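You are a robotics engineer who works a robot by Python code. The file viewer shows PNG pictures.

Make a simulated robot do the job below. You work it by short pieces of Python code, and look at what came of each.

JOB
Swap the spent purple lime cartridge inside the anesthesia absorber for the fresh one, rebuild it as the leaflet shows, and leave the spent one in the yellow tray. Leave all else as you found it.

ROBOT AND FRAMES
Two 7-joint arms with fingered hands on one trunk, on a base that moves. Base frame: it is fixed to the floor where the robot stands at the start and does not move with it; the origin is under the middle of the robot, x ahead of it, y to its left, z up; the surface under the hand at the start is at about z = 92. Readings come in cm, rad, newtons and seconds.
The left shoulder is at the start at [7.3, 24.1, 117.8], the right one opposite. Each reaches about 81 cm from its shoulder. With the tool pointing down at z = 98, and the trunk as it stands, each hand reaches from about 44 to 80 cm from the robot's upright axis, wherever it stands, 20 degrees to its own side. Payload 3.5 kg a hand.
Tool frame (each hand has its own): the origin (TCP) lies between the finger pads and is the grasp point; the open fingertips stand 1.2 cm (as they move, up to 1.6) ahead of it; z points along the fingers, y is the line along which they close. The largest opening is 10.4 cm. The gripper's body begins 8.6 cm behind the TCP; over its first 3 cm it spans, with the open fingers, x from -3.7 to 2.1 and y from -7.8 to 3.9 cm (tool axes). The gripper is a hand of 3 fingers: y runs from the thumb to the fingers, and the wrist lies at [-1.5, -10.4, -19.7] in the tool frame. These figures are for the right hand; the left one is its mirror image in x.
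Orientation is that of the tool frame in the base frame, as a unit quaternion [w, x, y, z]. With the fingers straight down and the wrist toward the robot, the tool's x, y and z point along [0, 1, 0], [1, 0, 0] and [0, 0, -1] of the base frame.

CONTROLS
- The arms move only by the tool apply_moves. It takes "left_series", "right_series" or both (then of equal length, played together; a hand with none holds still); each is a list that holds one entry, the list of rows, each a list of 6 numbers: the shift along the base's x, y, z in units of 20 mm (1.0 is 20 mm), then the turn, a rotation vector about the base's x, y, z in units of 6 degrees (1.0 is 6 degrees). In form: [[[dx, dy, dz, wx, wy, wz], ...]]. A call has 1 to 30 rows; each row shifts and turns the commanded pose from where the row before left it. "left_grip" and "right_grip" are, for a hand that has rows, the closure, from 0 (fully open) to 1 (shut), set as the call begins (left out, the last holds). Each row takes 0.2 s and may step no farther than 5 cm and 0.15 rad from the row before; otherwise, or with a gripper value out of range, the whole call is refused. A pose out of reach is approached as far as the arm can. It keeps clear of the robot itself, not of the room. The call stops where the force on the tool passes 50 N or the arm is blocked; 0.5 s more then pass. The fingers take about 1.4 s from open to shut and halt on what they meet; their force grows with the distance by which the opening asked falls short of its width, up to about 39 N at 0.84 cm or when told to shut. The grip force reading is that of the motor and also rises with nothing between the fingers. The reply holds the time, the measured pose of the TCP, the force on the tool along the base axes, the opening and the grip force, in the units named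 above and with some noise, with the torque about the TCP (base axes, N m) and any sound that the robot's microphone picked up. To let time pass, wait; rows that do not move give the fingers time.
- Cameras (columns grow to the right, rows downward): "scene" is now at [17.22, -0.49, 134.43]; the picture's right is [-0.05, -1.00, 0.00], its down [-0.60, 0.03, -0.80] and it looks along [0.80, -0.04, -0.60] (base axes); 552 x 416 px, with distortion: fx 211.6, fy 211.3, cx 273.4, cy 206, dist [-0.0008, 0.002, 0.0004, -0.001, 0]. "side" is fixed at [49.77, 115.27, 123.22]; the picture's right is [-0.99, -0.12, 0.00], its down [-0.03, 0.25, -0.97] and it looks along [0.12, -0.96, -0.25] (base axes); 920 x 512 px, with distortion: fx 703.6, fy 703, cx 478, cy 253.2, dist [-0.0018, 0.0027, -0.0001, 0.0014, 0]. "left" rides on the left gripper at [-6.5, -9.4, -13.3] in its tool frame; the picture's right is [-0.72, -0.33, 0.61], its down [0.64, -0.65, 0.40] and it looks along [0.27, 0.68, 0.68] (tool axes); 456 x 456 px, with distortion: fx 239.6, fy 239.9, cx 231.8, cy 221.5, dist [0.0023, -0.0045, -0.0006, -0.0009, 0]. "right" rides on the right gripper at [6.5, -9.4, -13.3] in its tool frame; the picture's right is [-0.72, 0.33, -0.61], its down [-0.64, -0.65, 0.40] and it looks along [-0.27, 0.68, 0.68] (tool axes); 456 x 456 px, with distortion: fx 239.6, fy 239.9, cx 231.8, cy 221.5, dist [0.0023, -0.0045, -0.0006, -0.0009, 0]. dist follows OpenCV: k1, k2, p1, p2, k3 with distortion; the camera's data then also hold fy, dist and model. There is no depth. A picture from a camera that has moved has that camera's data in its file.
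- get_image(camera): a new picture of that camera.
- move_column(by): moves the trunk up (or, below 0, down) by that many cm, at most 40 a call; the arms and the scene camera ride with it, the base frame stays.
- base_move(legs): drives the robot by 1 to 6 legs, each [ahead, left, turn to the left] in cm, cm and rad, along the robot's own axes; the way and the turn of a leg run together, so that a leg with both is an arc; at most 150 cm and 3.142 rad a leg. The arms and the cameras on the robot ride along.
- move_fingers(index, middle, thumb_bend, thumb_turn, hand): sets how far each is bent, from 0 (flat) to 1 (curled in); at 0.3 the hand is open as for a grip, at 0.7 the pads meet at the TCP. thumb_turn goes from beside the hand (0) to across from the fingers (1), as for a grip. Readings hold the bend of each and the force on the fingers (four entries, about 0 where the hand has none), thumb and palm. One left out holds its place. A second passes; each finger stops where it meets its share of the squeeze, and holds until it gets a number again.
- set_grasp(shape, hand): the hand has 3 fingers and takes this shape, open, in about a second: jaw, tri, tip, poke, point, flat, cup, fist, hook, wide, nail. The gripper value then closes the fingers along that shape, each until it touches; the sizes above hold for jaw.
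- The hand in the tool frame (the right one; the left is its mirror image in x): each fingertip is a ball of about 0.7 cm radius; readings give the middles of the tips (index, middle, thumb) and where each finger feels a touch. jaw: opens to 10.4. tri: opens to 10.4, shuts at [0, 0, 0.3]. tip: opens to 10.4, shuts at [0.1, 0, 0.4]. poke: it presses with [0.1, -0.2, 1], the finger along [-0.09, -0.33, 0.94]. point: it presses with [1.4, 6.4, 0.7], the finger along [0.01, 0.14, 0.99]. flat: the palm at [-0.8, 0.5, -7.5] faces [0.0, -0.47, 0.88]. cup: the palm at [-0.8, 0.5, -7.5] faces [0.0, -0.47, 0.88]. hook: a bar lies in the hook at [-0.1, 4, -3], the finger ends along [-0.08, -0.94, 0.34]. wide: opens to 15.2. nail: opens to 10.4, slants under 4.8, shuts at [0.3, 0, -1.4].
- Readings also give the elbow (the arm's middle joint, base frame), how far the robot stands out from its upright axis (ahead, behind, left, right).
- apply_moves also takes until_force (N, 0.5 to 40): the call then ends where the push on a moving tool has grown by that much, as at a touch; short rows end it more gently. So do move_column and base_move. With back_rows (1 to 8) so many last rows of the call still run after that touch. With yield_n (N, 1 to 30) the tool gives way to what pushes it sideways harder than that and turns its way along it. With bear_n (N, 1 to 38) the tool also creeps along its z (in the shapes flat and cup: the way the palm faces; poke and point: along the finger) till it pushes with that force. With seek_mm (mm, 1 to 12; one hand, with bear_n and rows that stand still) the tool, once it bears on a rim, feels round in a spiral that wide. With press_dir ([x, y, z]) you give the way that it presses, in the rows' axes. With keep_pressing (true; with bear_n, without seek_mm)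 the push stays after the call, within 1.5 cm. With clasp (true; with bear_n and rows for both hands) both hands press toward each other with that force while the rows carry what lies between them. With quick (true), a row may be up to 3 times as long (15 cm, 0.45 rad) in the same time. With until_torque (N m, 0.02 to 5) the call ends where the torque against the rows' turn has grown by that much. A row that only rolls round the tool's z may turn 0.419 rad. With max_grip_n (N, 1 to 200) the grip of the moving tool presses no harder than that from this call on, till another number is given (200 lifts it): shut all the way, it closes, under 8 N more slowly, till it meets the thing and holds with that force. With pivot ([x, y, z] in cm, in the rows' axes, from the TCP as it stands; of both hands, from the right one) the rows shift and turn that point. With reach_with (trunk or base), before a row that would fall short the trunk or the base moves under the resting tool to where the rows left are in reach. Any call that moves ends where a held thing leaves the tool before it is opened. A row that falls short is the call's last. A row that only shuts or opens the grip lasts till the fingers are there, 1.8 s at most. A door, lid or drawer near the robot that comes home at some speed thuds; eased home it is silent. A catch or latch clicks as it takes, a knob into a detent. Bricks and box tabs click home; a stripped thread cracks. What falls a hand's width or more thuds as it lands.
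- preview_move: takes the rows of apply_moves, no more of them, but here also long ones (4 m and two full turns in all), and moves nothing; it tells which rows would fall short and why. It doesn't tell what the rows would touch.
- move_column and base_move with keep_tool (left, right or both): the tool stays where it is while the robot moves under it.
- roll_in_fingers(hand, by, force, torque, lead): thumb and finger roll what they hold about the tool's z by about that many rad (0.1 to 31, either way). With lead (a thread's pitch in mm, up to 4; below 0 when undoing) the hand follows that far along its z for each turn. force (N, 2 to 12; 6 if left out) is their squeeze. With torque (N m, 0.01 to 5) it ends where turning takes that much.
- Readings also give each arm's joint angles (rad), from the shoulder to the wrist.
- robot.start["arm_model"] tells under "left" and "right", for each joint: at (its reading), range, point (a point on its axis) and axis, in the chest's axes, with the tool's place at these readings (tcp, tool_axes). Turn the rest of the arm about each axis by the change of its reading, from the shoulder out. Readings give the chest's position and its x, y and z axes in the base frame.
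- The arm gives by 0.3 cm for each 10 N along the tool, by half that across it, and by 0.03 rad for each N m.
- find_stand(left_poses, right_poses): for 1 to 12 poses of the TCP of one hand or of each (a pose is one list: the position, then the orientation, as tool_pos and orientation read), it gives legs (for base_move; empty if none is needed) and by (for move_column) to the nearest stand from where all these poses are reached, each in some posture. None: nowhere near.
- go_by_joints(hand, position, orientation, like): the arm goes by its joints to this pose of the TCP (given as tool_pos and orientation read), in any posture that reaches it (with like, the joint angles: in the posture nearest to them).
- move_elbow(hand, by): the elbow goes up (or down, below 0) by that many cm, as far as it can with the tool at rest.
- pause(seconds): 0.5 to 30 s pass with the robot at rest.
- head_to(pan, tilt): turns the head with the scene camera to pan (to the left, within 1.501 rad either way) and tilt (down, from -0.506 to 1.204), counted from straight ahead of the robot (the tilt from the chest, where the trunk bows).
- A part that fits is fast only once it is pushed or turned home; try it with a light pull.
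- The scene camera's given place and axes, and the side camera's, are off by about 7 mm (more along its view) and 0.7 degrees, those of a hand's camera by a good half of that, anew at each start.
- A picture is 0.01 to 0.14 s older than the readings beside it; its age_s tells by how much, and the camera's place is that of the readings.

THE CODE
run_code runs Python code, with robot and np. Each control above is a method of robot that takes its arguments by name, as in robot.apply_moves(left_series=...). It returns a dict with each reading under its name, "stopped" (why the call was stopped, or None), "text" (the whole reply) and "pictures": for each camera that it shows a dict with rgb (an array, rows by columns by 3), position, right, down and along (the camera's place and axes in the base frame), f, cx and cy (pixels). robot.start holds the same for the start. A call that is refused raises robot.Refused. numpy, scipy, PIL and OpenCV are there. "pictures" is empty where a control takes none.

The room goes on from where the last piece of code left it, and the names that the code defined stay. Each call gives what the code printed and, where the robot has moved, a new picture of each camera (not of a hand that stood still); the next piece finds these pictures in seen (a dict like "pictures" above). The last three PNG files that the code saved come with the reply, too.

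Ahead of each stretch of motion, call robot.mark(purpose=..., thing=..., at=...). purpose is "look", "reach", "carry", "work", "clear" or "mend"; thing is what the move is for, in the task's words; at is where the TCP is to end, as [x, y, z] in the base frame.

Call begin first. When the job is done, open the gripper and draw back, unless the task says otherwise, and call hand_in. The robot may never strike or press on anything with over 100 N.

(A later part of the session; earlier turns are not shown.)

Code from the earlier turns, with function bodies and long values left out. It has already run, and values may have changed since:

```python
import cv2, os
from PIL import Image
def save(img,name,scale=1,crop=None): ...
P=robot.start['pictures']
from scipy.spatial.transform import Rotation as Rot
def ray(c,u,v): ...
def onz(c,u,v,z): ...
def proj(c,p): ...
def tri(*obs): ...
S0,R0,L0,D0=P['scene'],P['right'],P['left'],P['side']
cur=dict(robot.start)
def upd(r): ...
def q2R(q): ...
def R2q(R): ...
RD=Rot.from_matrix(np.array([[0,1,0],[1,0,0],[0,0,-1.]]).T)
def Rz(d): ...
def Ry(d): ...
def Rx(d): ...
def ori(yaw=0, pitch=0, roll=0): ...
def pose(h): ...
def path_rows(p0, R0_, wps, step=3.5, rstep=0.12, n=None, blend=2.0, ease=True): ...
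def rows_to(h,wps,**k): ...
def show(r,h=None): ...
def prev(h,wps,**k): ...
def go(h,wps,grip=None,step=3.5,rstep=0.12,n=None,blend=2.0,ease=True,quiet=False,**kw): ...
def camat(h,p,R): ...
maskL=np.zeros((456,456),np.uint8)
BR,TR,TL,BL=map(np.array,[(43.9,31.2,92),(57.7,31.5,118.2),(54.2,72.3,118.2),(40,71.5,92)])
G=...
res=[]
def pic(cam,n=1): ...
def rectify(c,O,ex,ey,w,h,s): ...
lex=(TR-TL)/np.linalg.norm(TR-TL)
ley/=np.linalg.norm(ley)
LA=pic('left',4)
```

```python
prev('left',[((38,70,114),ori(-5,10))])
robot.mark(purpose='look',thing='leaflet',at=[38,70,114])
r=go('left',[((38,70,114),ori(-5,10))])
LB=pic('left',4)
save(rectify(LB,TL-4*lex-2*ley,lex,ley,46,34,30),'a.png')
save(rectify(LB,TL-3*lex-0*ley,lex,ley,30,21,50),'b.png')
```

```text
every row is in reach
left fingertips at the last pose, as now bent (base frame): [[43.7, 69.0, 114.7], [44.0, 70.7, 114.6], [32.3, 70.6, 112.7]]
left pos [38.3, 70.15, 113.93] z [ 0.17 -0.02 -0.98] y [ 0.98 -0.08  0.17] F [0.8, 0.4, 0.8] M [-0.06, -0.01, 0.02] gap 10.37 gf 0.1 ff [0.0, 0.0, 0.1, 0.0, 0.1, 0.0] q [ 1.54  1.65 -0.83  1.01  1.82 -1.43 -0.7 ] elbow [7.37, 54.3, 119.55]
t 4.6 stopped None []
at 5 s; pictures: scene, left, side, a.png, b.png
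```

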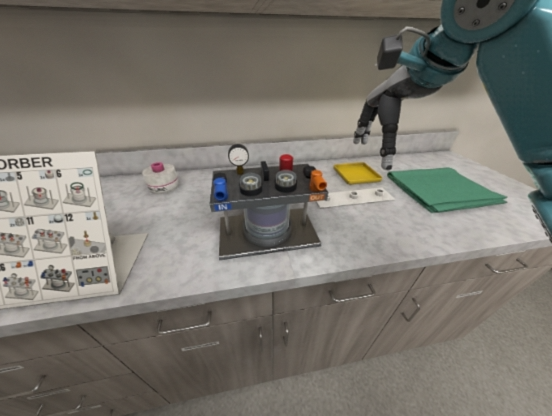

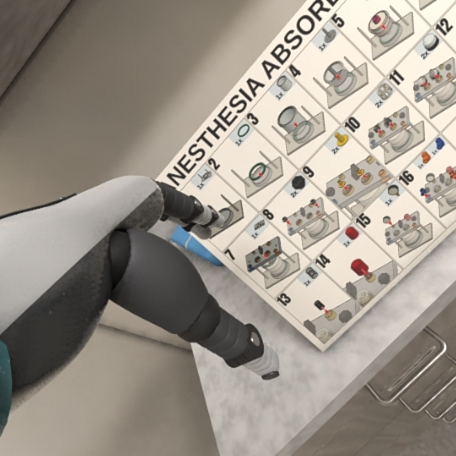

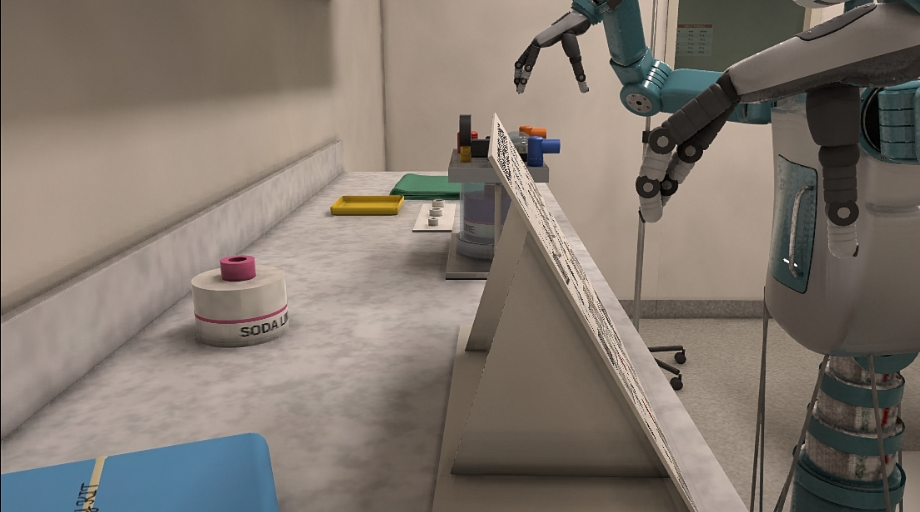

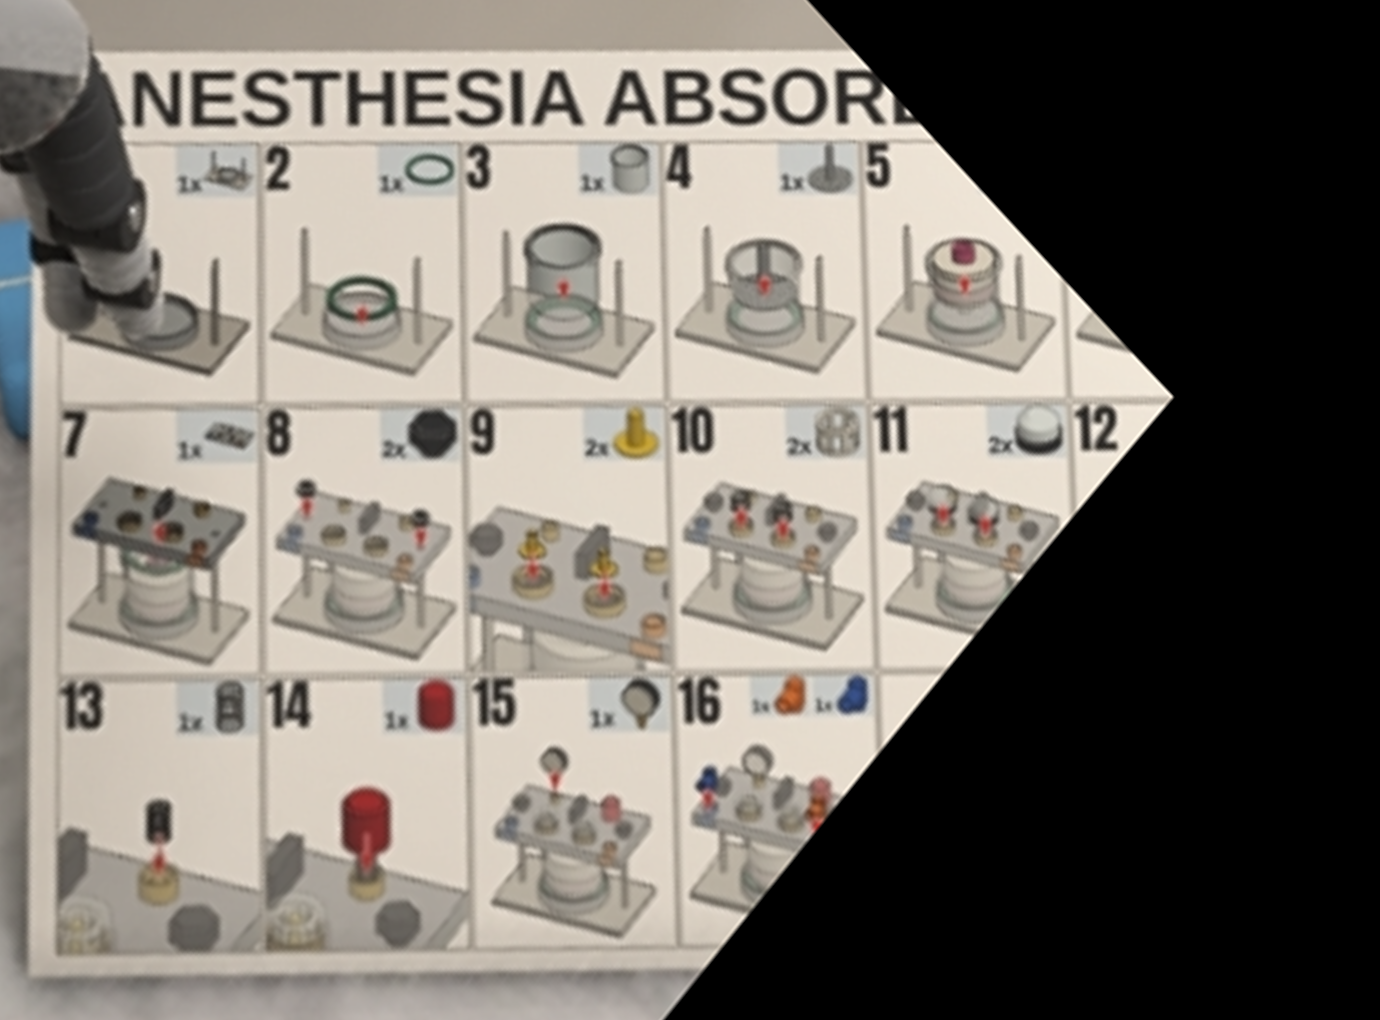

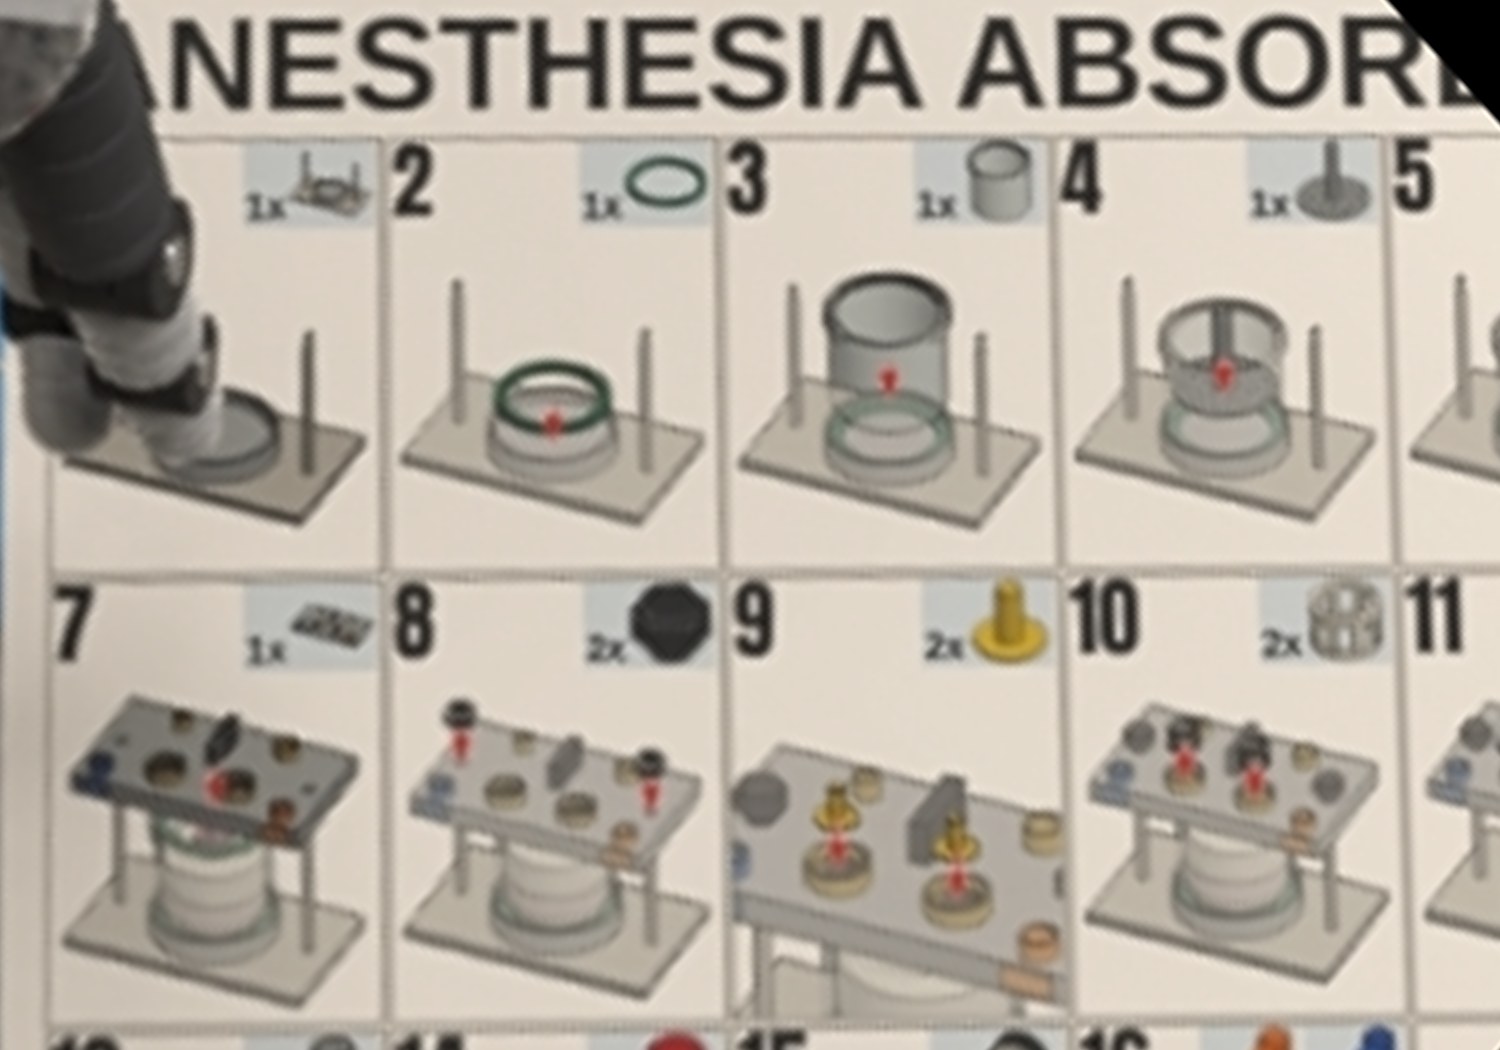

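```python
S1=pic('scene',6);R1=pic('right',6);D1=pic('side',6)
print(S1['position'],S1['along'],R1['position'])
robot.mark(purpose='look',thing='room between the base and the counter')
r=upd(robot.head_to(pan=0.0,tilt=1.0))
print(r['text'])
S2=pic('scene',6)
print(S2['position'],S2['along'])
save(S2,'a.png',2.5)
```

```text
[ 17.27  -0.49 134.28] [ 0.8  -0.04 -0.6 ] [ 43.37 -13.92 133.32]
clock: 5.8
left_tool_pos: [38.27, 70.16, 113.93]
left_orientation: [0.065, 0.734, 0.674, 0.059]
left_force: [0.2, -0.1, 0.3]
left_moment: [0.03, -0.01, 0.03]
left_finger_gap: 10.37
left_grip_force: 0.2
left_shape: jaw
left_bend: [0.3, 0.3, 0.3, 0.97]
left_finger forces: [0.1, 0.0, 0.0, 0.0, 0.1, 0.0]
left_fingertips: [[-0.6, 5.8, 0.28], [1.06, 5.89, 0.37], [0.01, -5.94, 0.13]]
left_joint angles: [1.538, 1.653, -0.829, 1.011, 1.82, -1.428, -0.695]
left_elbow: [7.58, 54.49, 119.42]
right_tool_pos: [52.88, -20.57, 120.06]
right_orientation: [-0.001, 0.706, 0.708, 0.0]
right_force: [0.3, 0.2, 1.2]
right_moment: [-0.01, 0.03, 0.02]
right_finger_gap: 10.35
right_grip_force: 0.0
right_shape: jaw
right_bend: [0.3, 0.3, 0.3, 0.97]
right_finger forces: [0.0, 0.0, 0.1, 0.0, 0.0, 0.0]
right_fingertips: [[0.72, 5.81, 0.32], [-1.1, 5.93, 0.37], [0.05, -5.91, 0.19]]
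right_joint angles: [1.716, 0.595, -0.763, 1.758, 1.075, -2.012, 0.829]
right_elbow: [33.16, -39.55, 119.67]
trunk travel left (down, up): [-27.5, 47.9]
robot x, y, heading: [0.28, -0.08, 0.001]
stands out: [60.5, 24.0, 77.9, 47.0]
chest position: [5.35, -0.01, 117.9]
chest axes: [[0.9888, 0.0, -0.1495], [0.0, 1.0, 0.0], [0.1495, 0.0, 0.9888]]
head pan, tilt: [0.0, 1.002]
[ 15.34  -0.01 131.27] [ 0.54 -0.   -0.84]
at 6 s; pictures: scene, side, a.png
```

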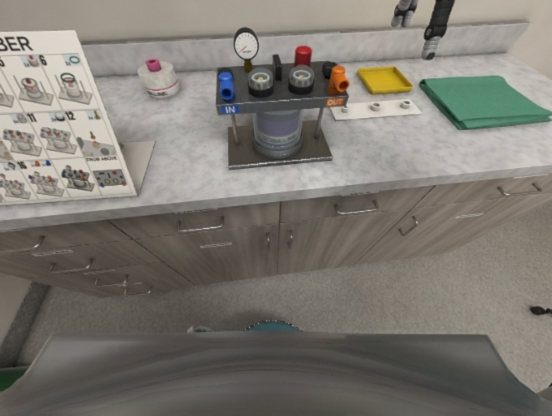

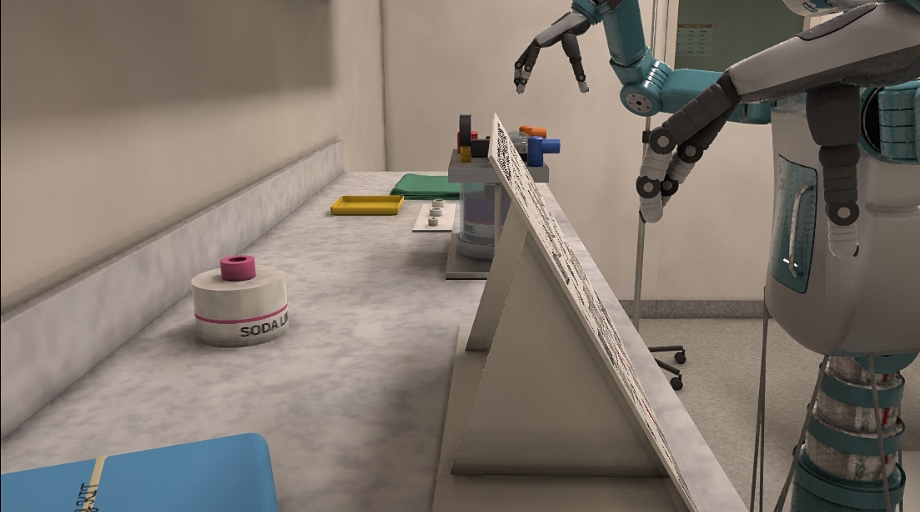

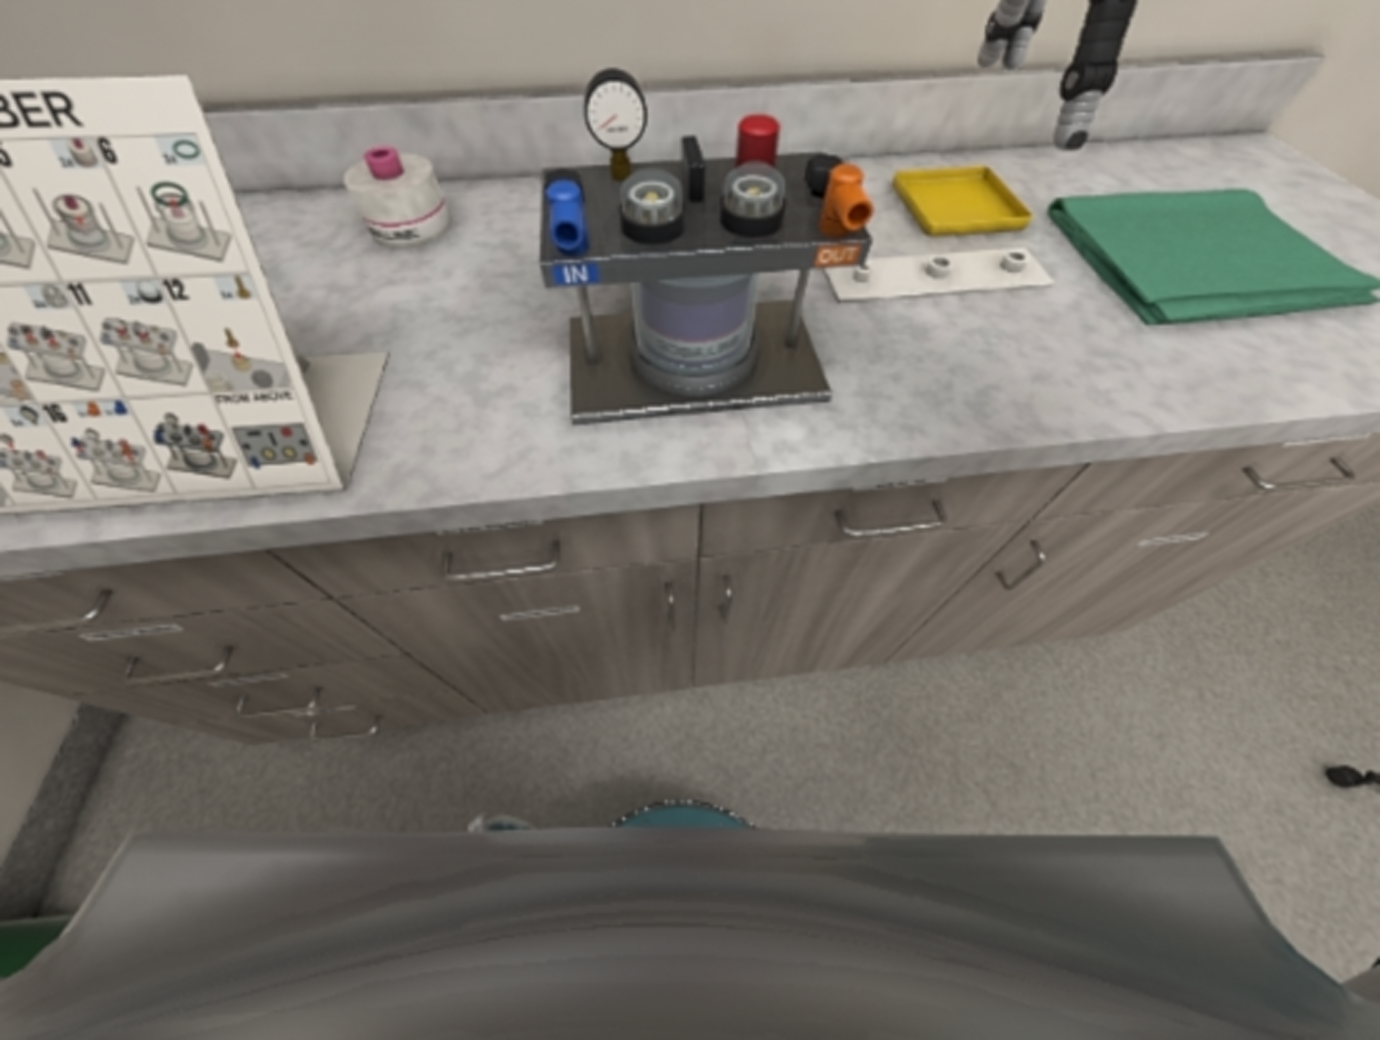

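```python
def grid(c,name,crop,scale,stepg=10,pts=None,lines=None,gamma=1.0):
    x0,y0,x1,y1=crop
    src=np.ascontiguousarray(c['rgb'])
    if gamma!=1: src=(255*(src/255.)**gamma).astype(np.uint8)
    a=cv2.resize(src[y0:y1,x0:x1],None,fx=scale,fy=scale,interpolation=cv2.INTER_CUBIC).copy()
    f=lambda u,v:(int(round((u-x0+.5)*scale-.5)),int(round((v-y0+.5)*scale-.5)))
    if stepg:
        for u in range((x0//stepg+1)*stepg,x1,stepg):
            for v in range((y0//stepg+1)*stepg,y1,stepg):
                cv2.drawMarker(a,f(u,v),(0,255,255),cv2.MARKER_CROSS,5,1)
            if (u//stepg)%2==0: cv2.putText(a,str(u),(f(u,0)[0]-12,12),0,0.4,(255,255,0),1)
        for v in range((y0//stepg+1)*stepg,y1,stepg):
            if (v//stepg)%2==0: cv2.putText(a,str(v),(0,f(0,v)[1]+4),0,0.4,(255,255,0),1)
    if pts is not None:
        for p in np.atleast_2d(proj(c,pts)): cv2.circle(a,f(*p),3,(255,0,255),1)
    if lines is not None:
        for L in lines:
            q=np.atleast_2d(proj(c,L));cv2.polylines(a,[np.array([f(*p) for p in q])],False,(0,255,0),1,cv2.LINE_AA)
    Image.fromarray(a).save(name)
    return a
grid(S1,'a.png',(200,135,340,265),9,gamma=0.7);grid(S2,'b.png',(205,20,360,175),8,gamma=0.7);grid(R1,'c.png',(0,60,200,290),6,gamma=0.7)
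```

```text
at 6 s; pictures: a.png, b.png, c.png
```

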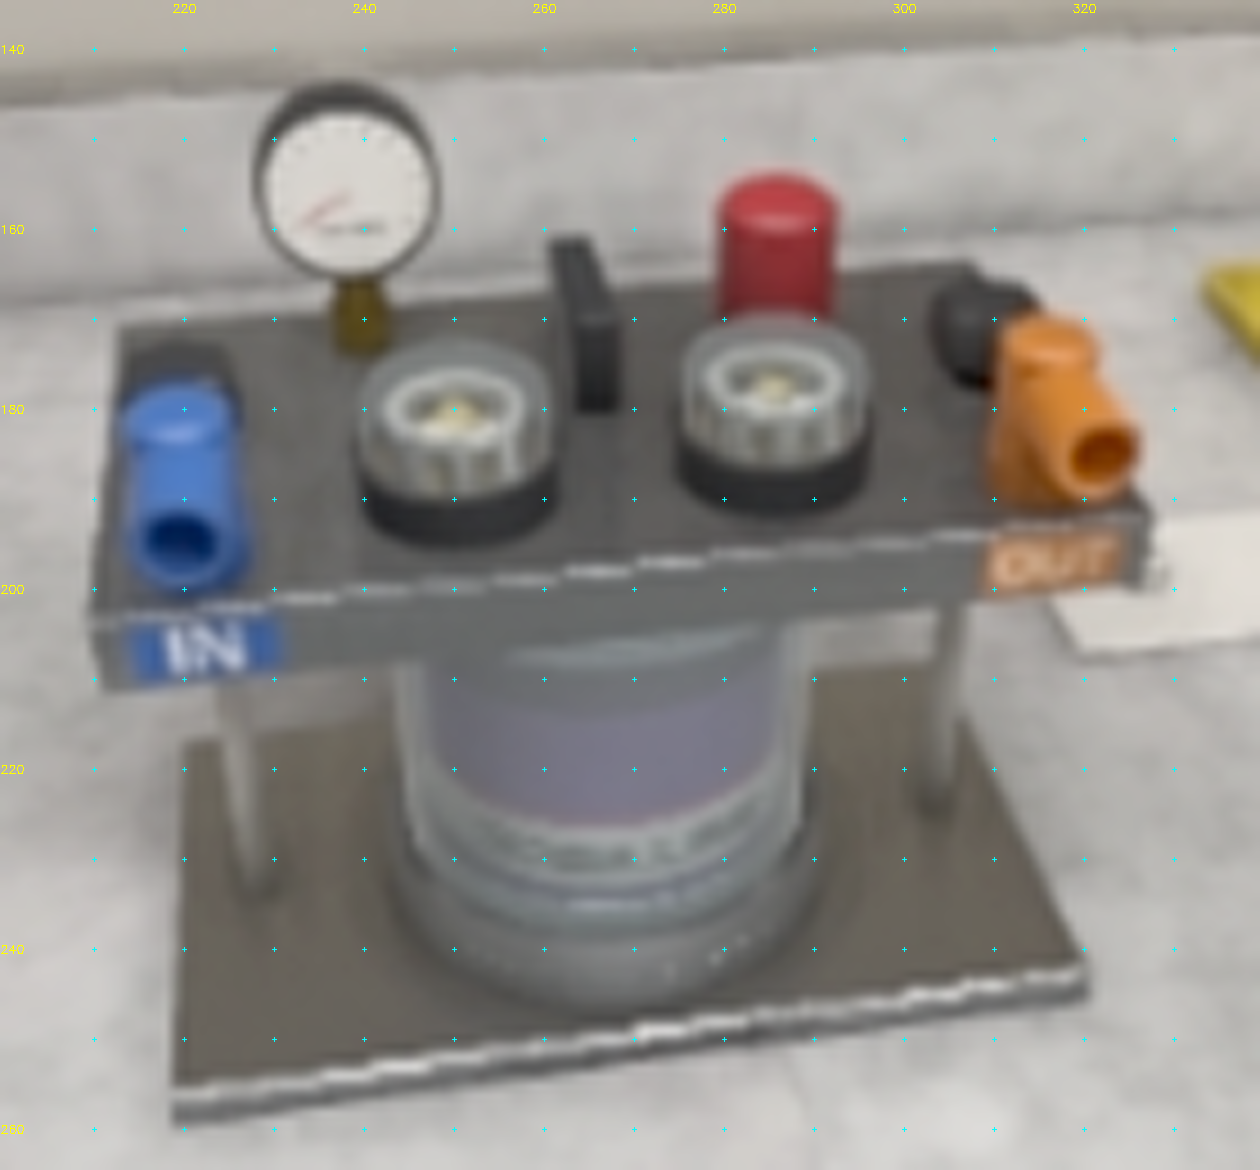

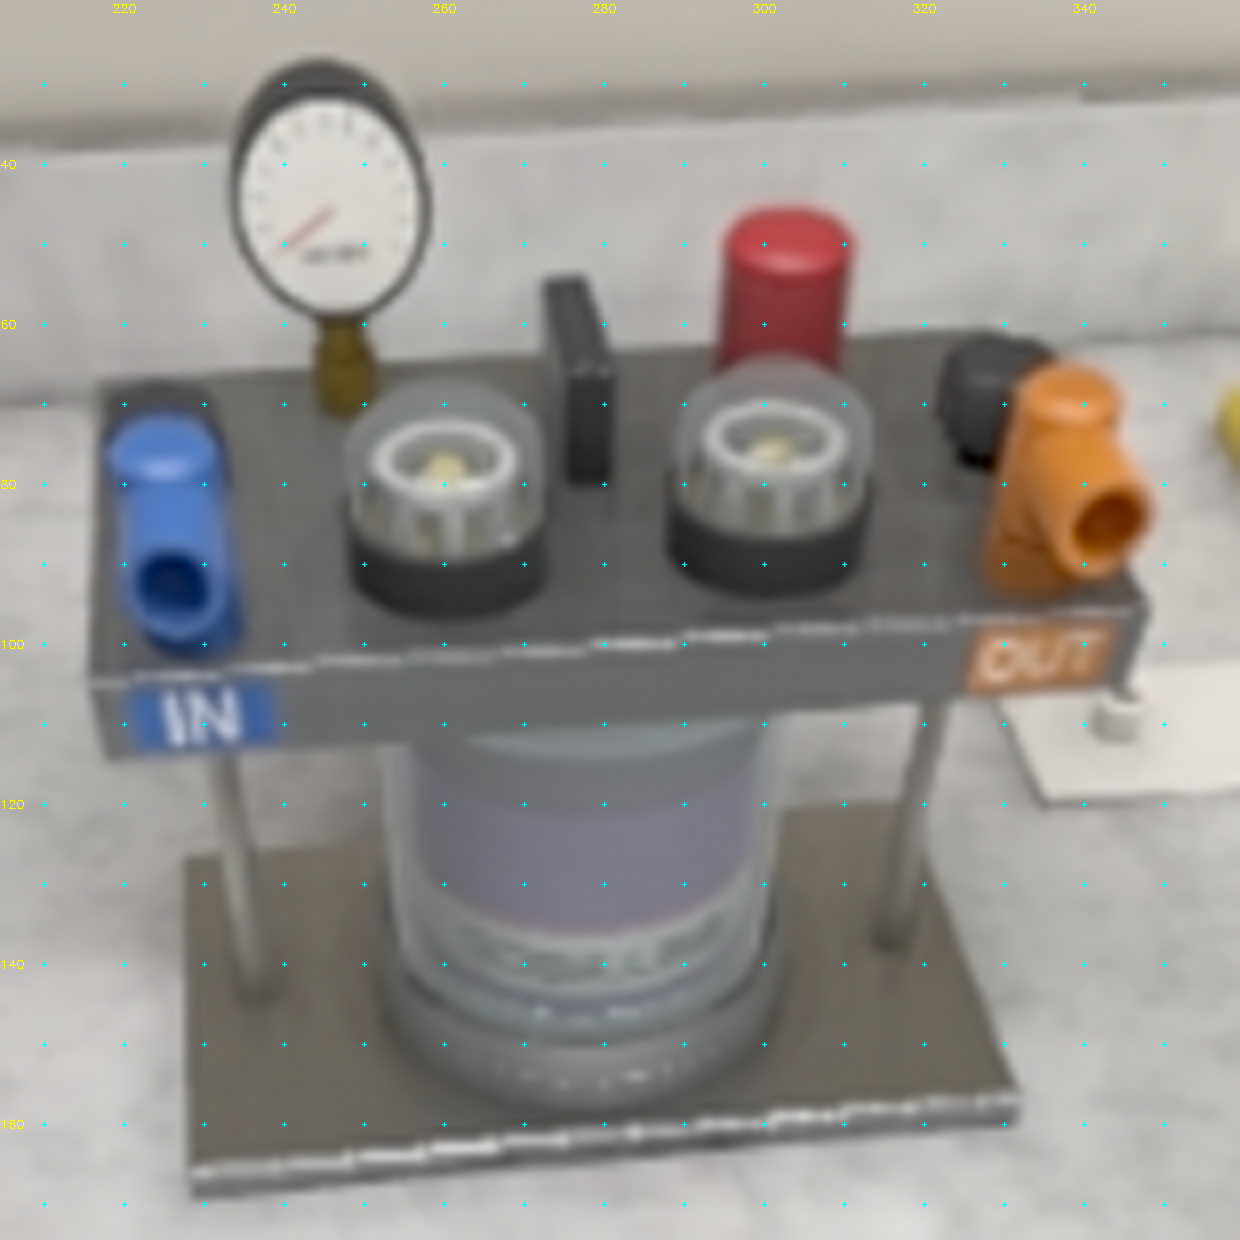

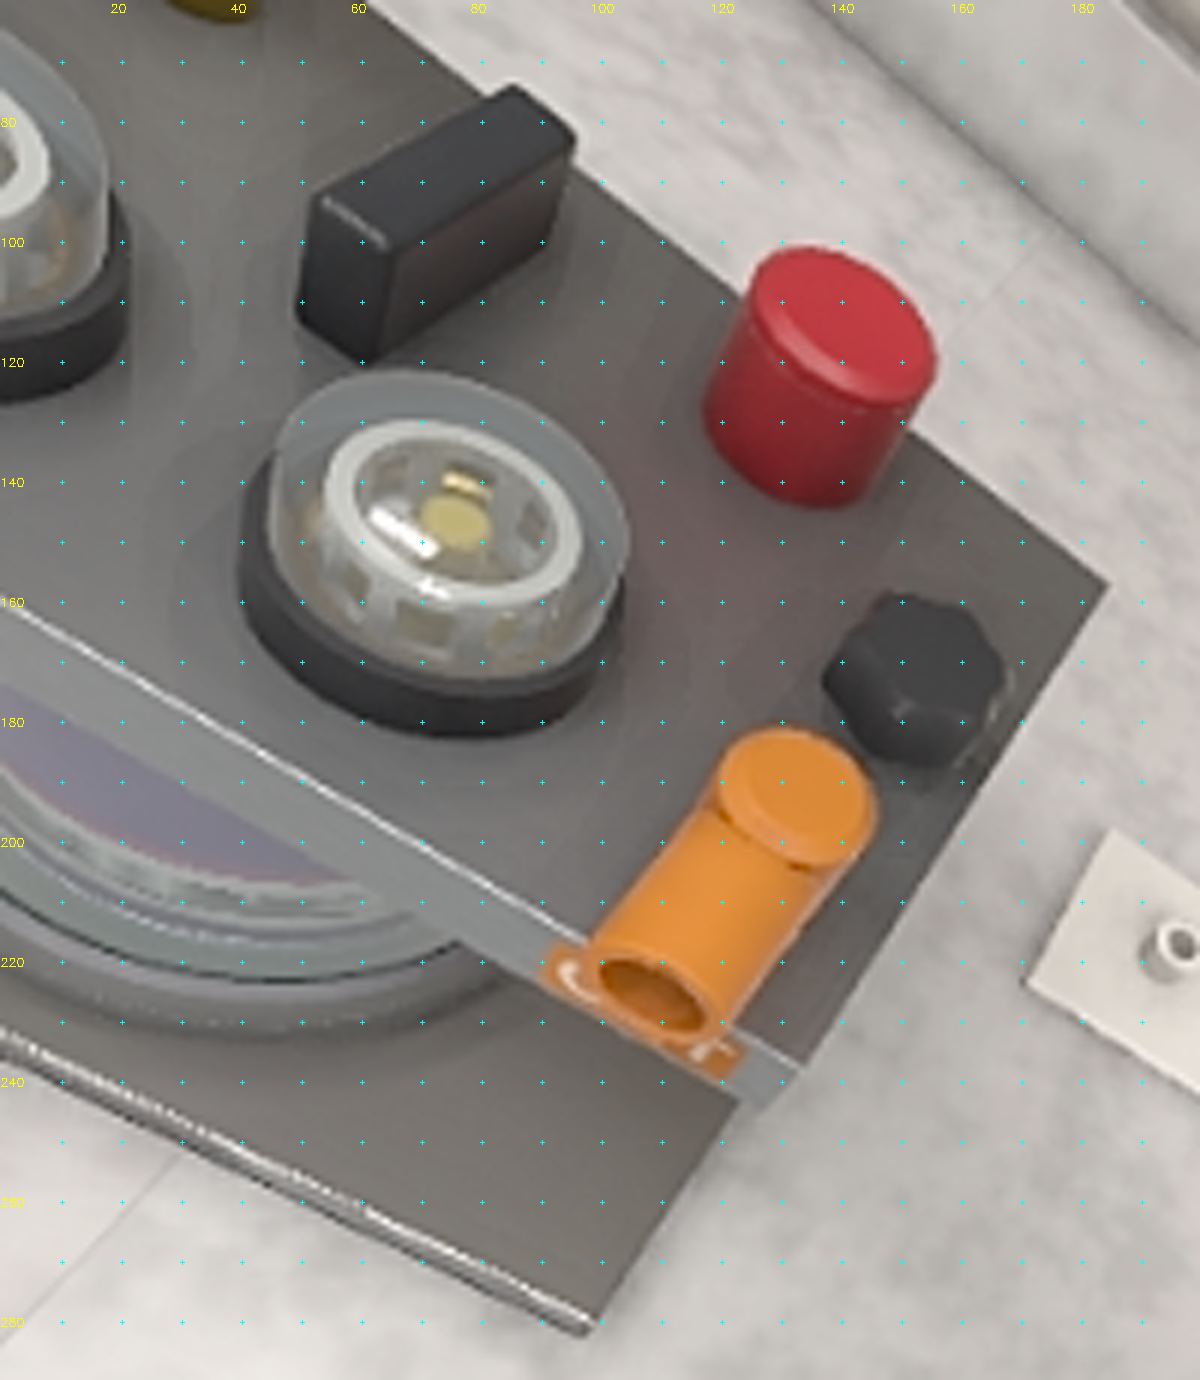

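```python
grid(L0,'a.png',(215,0,456,235),5,gamma=0.7);grid(D1,'b.png',(435,105,575,290),7,gamma=0.7);grid(D1,'c.png',(180,245,300,355),8)
```

```text
at 6 s; pictures: a.png, b.png, c.png
```

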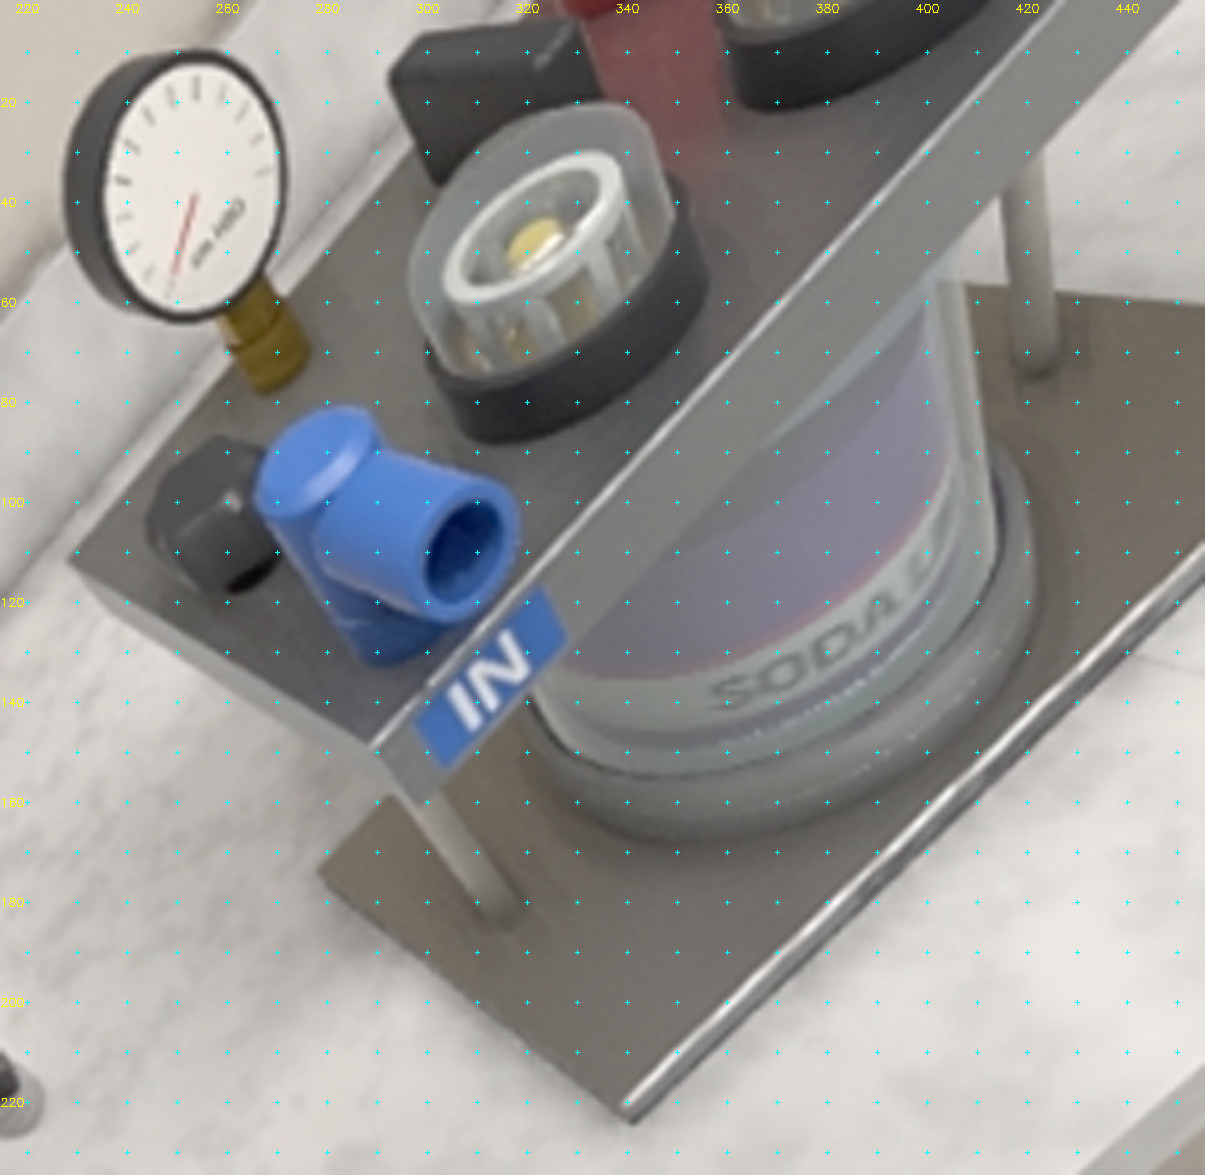

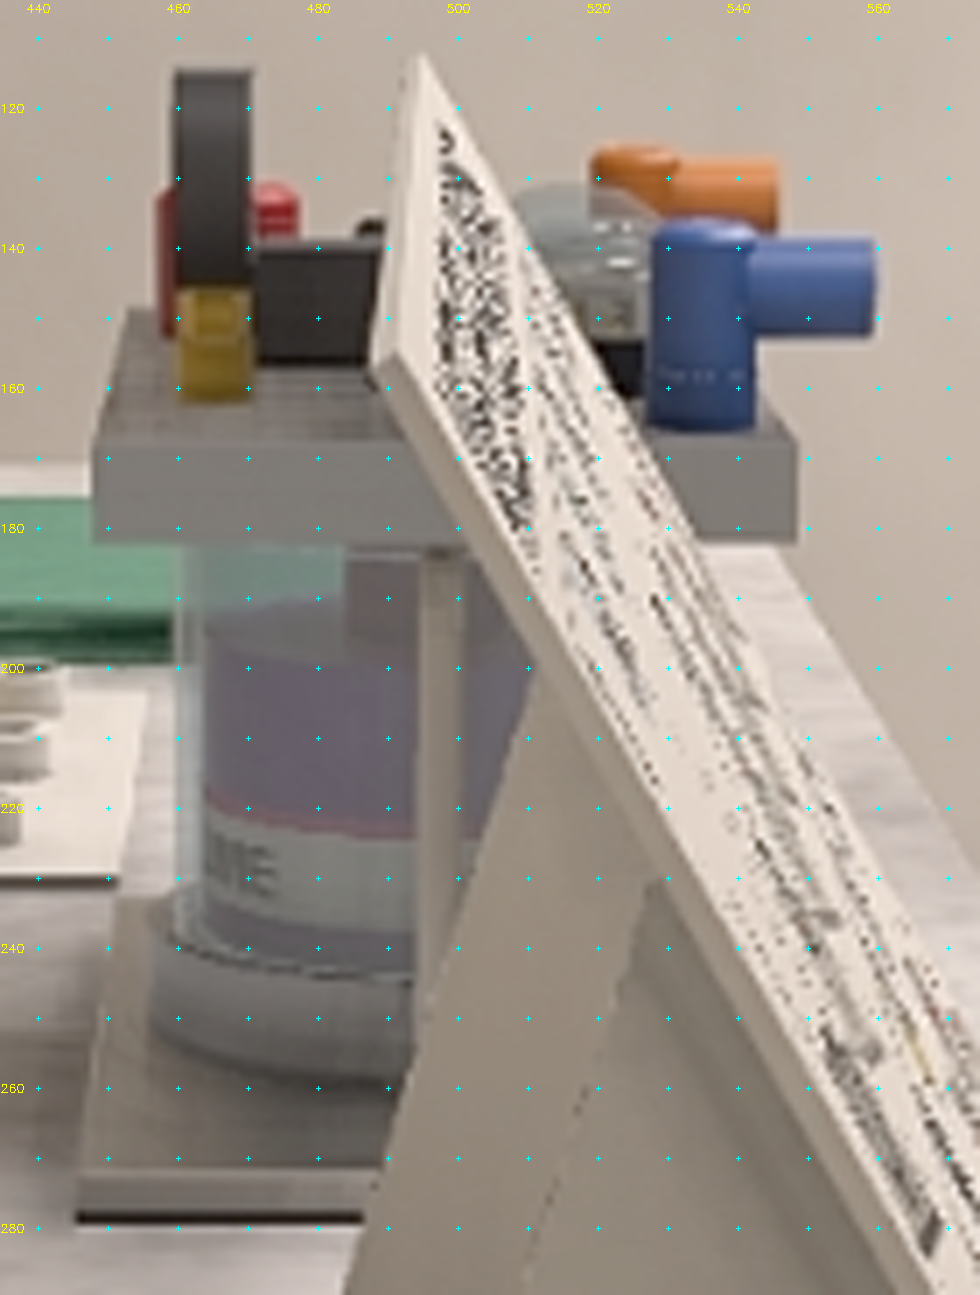

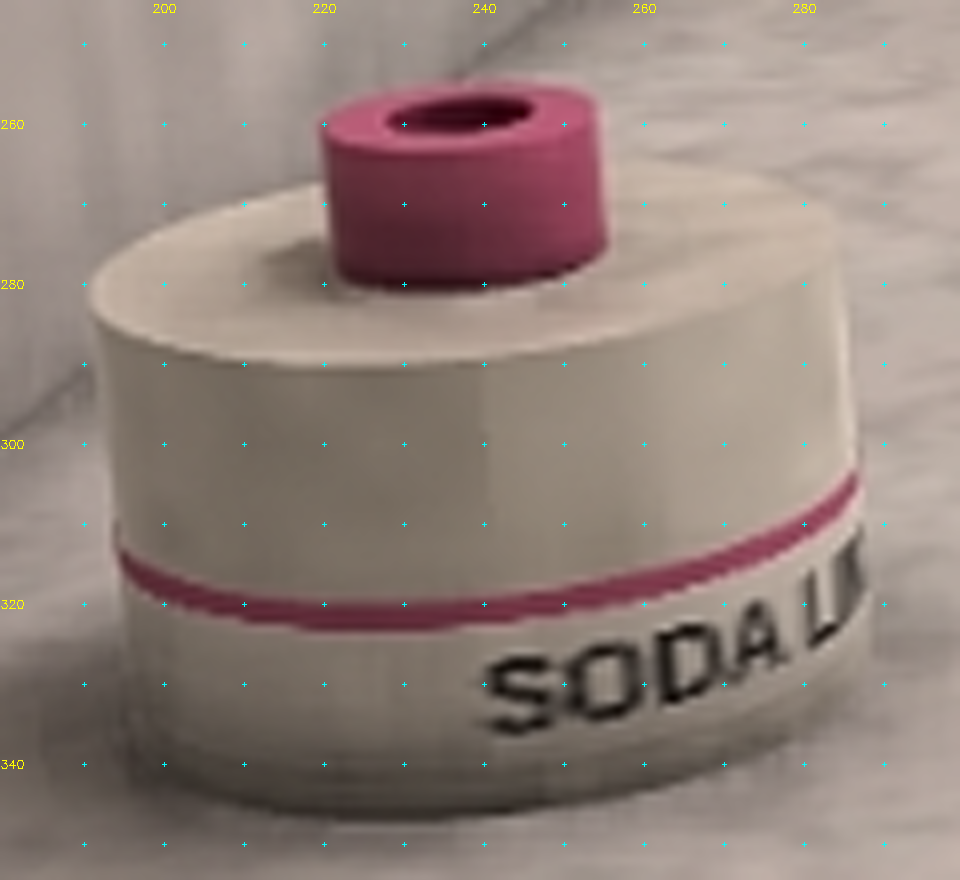

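```python
from scipy.optimize import least_squares
V={'S1':('scene',S1),'S2':('scene',S2),'R1':('right',R1),'L0':('left',L0),'D1':('side',D1),'LA':('left',LA),'LB':('left',LB)}
OBS={
'S1':dict(hBL=(212.9,170.8),hBR=(307.6,163.6),hFL=(209.3,203.6),hFR=(327.7,192.1),uFL=(211,211.4),pFL=(218.7,256.2),pFR=(320.4,242.1),pBL=(220,217.2),gauge=(238.1,156.2),red=(286,156.8),blue=(219.1,180.3),orange=(316.1,172.7),stL=(250.2,180.3),stR=(285.7,177.7),haF=(266.2,169.9),haB=(262.9,161.1)),
'S2':dict(hBL=(216.8,67.3),hFL=(215.6,104.9),hFR=(348.3,94.9),uFL=(217.7,114.7),pFL=(228.3,166.1),pFR=(332.1,156.9),pBL=(227.4,126.9),gauge=(246.1,45.9),red=(303.3,49.2),blue=(224.9,75.4),orange=(338.2,68.7),stL=(260.2,77.9),stR=(301.1,76.1),haF=(278.3,65.8),haB=(275.1,54.3)),
'R1':dict(hBR=(184.6,156.9),hFR=(133.4,237.9),uFR=(126.3,244.9),pFR=(98.6,280.4),red=(140.4,112.6),orange=(132.8,190.9),stR=(75.6,146.4),haF=(58.9,96.6),haB=(90.6,77.9),nutR=(154.6,168.8)),
'L0':dict(hBL=(227.8,111.8),hFL=(288.8,149.2),uFL=(297,161.2),pBL=(277.8,173.8),pFL=(339.2,221.6),gauge=(253.8,38.4),blue=(277,90.8),stL=(321.6,48.2),haF=(325.2,8.6),haB=(295.6,10)),
'D1':dict(hBL=(447.7,167.4),hBR=(452.7,148.7),hFL=(548.6,167.1),uFL=(548.4,182.1),uBL=(447.7,182.4),pBL=(445.6,271.6),pBR=(450.9,233),blue=(535,136.7),orange=(525.1,126)),
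}
M0=dict(cx=62,cy=-0.5,yaw=7,ha=8,hb=13,hz=107.5,uz=105.3,pa=8,pb=13,pz=93,gx=4.5,gy=6,gz=114,rx=4.7,ry=-5.7,rz=112.5,ex=-6,ey=11,ez=112,sx=-3.5,sy=4,sz=110,hf=0,hbk=5,haz=110.5,ny=10.8,nz=110)
def model(m):
    c,s=np.cos(np.radians(m['yaw'])),np.sin(np.radians(m['yaw']))
    W=lambda x,y,z:np.array([m['cx']+c*x-s*y,m['cy']+s*x+c*y,z])
    o={}
    for n,sx,sy in(('BL',1,1),('BR',1,-1),('FL',-1,1),('FR',-1,-1)):
        o['h'+n]=W(sx*m['ha'],sy*m['hb'],m['hz']);o['u'+n]=W(sx*m['ha'],sy*m['hb'],m['uz']);o['p'+n]=W(sx*m['pa'],sy*m['pb'],m['pz'])
    o['gauge']=W(m['gx'],m['gy'],m['gz']);o['red']=W(m['rx'],m['ry'],m['rz'])
    o['blue']=W(m['ex'],m['ey'],m['ez']);o['orange']=W(m['ex'],-m['ey'],m['ez'])
    o['stL']=W(m['sx'],m['sy'],m['sz']);o['stR']=W(m['sx'],-m['sy'],m['sz'])
    o['haF']=W(m['hf'],0,m['haz']);o['haB']=W(m['hbk'],0,m['haz'])
    o['nutL']=W(0,m['ny'],m['nz']);o['nutR']=W(0,-m['ny'],m['nz'])
    return o
CAL={k:np.zeros(6) for k in('scene','side','left','right')}
def corr(c,d):
    B=np.stack([c['right'],c['down'],c['along']],1)
    U,_,Vt=np.linalg.svd(B);B=U@Vt
    c2=dict(c);c2['position']=np.array(c['position'])+B@d[:3]
    B=B@Rot.from_rotvec(np.radians(d[3:])).as_matrix()
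    c2['right'],c2['down'],c2['along']=B.T
    return c2
def C(kind,c): return corr(c,CAL[kind])
FREE={}
EXTRA=[]   # functions (m,pts,cal)->residuals
def ba(verbose=True):
    global M0,MP
    mk=list(M0);ck=list(CAL);fk=list(FREE);vk=[v for v in OBS]
    x0=np.concatenate([[M0[k] for k in mk]]+[CAL[k] for k in ck]+[FREE[k] for k in fk]+[np.zeros(6*len(vk))])
    def un(x):
        m=dict(zip(mk,x));i=len(mk);cal={k:x[i+6*j:i+6*j+6] for j,k in enumerate(ck)};i+=6*len(ck)
        fr={k:x[i+3*j:i+3*j+3] for j,k in enumerate(fk)};i+=3*len(fk)
        vv={k:x[i+6*j:i+6*j+6] for j,k in enumerate(vk)}
        return m,cal,fr,vv
    def f(x,rep=False):
        m,cal,fr,vv=un(x);pts=model(m);pts.update(fr);r=[]
        for v,ob in OBS.items():
            kind,c=V[v];c=corr(c,cal[kind]+vv[v]);ns=list(ob)
            e=np.atleast_2d(proj(c,[pts[n] for n in ns]))-np.array([ob[n] for n in ns])
            r.append(e.ravel()/0.5);r.append(vv[v]/np.array([.05]*3+[.08]*3))
            if rep: print(v,'rms %.2f'%np.sqrt((e**2).mean()),{n:ee.round(1).tolist() for n,ee in zip(ns,e) if np.abs(ee).max()>1})
        for k in ck:
            s=[.45,.45,.7,.45,.45,.45] if k in('scene','side') else [.25,.25,.4,.25,.25,.25]
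            r.append(cal[k]/np.array(s))
        r.append(np.array([(m[k]-M0[k])/5 for k in mk]))
        for g in EXTRA: r.append(np.atleast_1d(g(m,pts,cal)))
        return np.concatenate(r)
    s=least_squares(f,x0,loss='soft_l1',f_scale=2)
    m,cal,fr,vv=un(s.x);M0=m;CAL.update(cal);FREE.update(fr);MP=model(m);MP.update(fr)
    if verbose:
        f(s.x,True);sd=np.sqrt(np.diag(np.linalg.pinv(s.jac.T@s.jac)))
        print({k:(round(m[k],2),round(sd[i],2)) for i,k in enumerate(mk)});print(cal);print(fr)
ba()
def W(x,y,z):
    c,s=np.cos(np.radians(M0['yaw'])),np.sin(np.radians(M0['yaw']))
    return np.array([M0['cx']+c*x-s*y,M0['cy']+s*x+c*y,z])
grid(S1,'a.png',(310,150,410,215),12);grid(D1,'b.png',(320,185,470,245),8);grid(S1,'c.png',(80,140,190,200),12)
```

```text
S1 rms 0.22 {}
S2 rms 0.20 {}
R1 rms 0.19 {}
L0 rms 0.37 {'uFL': [1.0, 0.5]}
D1 rms 0.25 {}
{'cx': (np.float64(61.44), np.float64(0.26)), 'cy': (np.float64(-0.45), np.float64(0.2)), 'yaw': (np.float64(7.42), np.float64(0.16)), 'ha': (np.float64(7.43), np.float64(0.05)), 'hb': (np.float64(12.95), np.float64(0.08)), 'hz': (np.float64(109.26), np.float64(0.24)), 'uz': (np.float64(107.12), np.float64(0.24)), 'pa': (np.float64(7.91), np.float64(0.06)), 'pb': (np.float64(13.38), np.float64(0.09)), 'pz': (np.float64(93.32), np.float64(0.3)), 'gx': (np.float64(4.04), np.float64(0.29)), 'gy': (np.float64(6.01), np.float64(0.09)), 'gz': (np.float64(114.25), np.float64(0.25)), 'rx': (np.float64(4.52), np.float64(0.2)), 'ry': (np.float64(-5.93), np.float64(0.06)), 'rz': (np.float64(113.0), np.float64(0.26)), 'ex': (np.float64(-5.58), np.float64(0.06)), 'ey': (np.float64(10.34), np.float64(0.07)), 'ez': (np.float64(113.44), np.float64(0.23)), 'sx': (np.float64(-3.59), np.float64(0.1)), 'sy': (np.float64(3.99), np.float64(0.04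)), 'sz': (np.float64(111.62), np.float64(0.24)), 'hf': (np.float64(-0.16), np.float64(0.11)), 'hbk': (np.float64(4.86), np.float64(0.13)), 'haz': (np.float64(112.18), np.float64(0.23)), 'ny': (np.float64(10.68), np.float64(0.09)), 'nz': (np.float64(111.62), np.float64(0.24))}
{'scene': array([-0.4 ,  0.04, -1.2 ,  0.42, -0.07, -0.24]), 'side': array([-0.24,  0.09, -0.12, -0.04, -0.19,  0.02]), 'left': array([-0.03, -0.38, -0.13, -0.04,  0.03, -0.29]), 'right': array([-0.22,  0.16,  0.09, -0.05, -0.11,  0.05])}
{}
at 6 s; pictures: a.png, b.png, c.png
```

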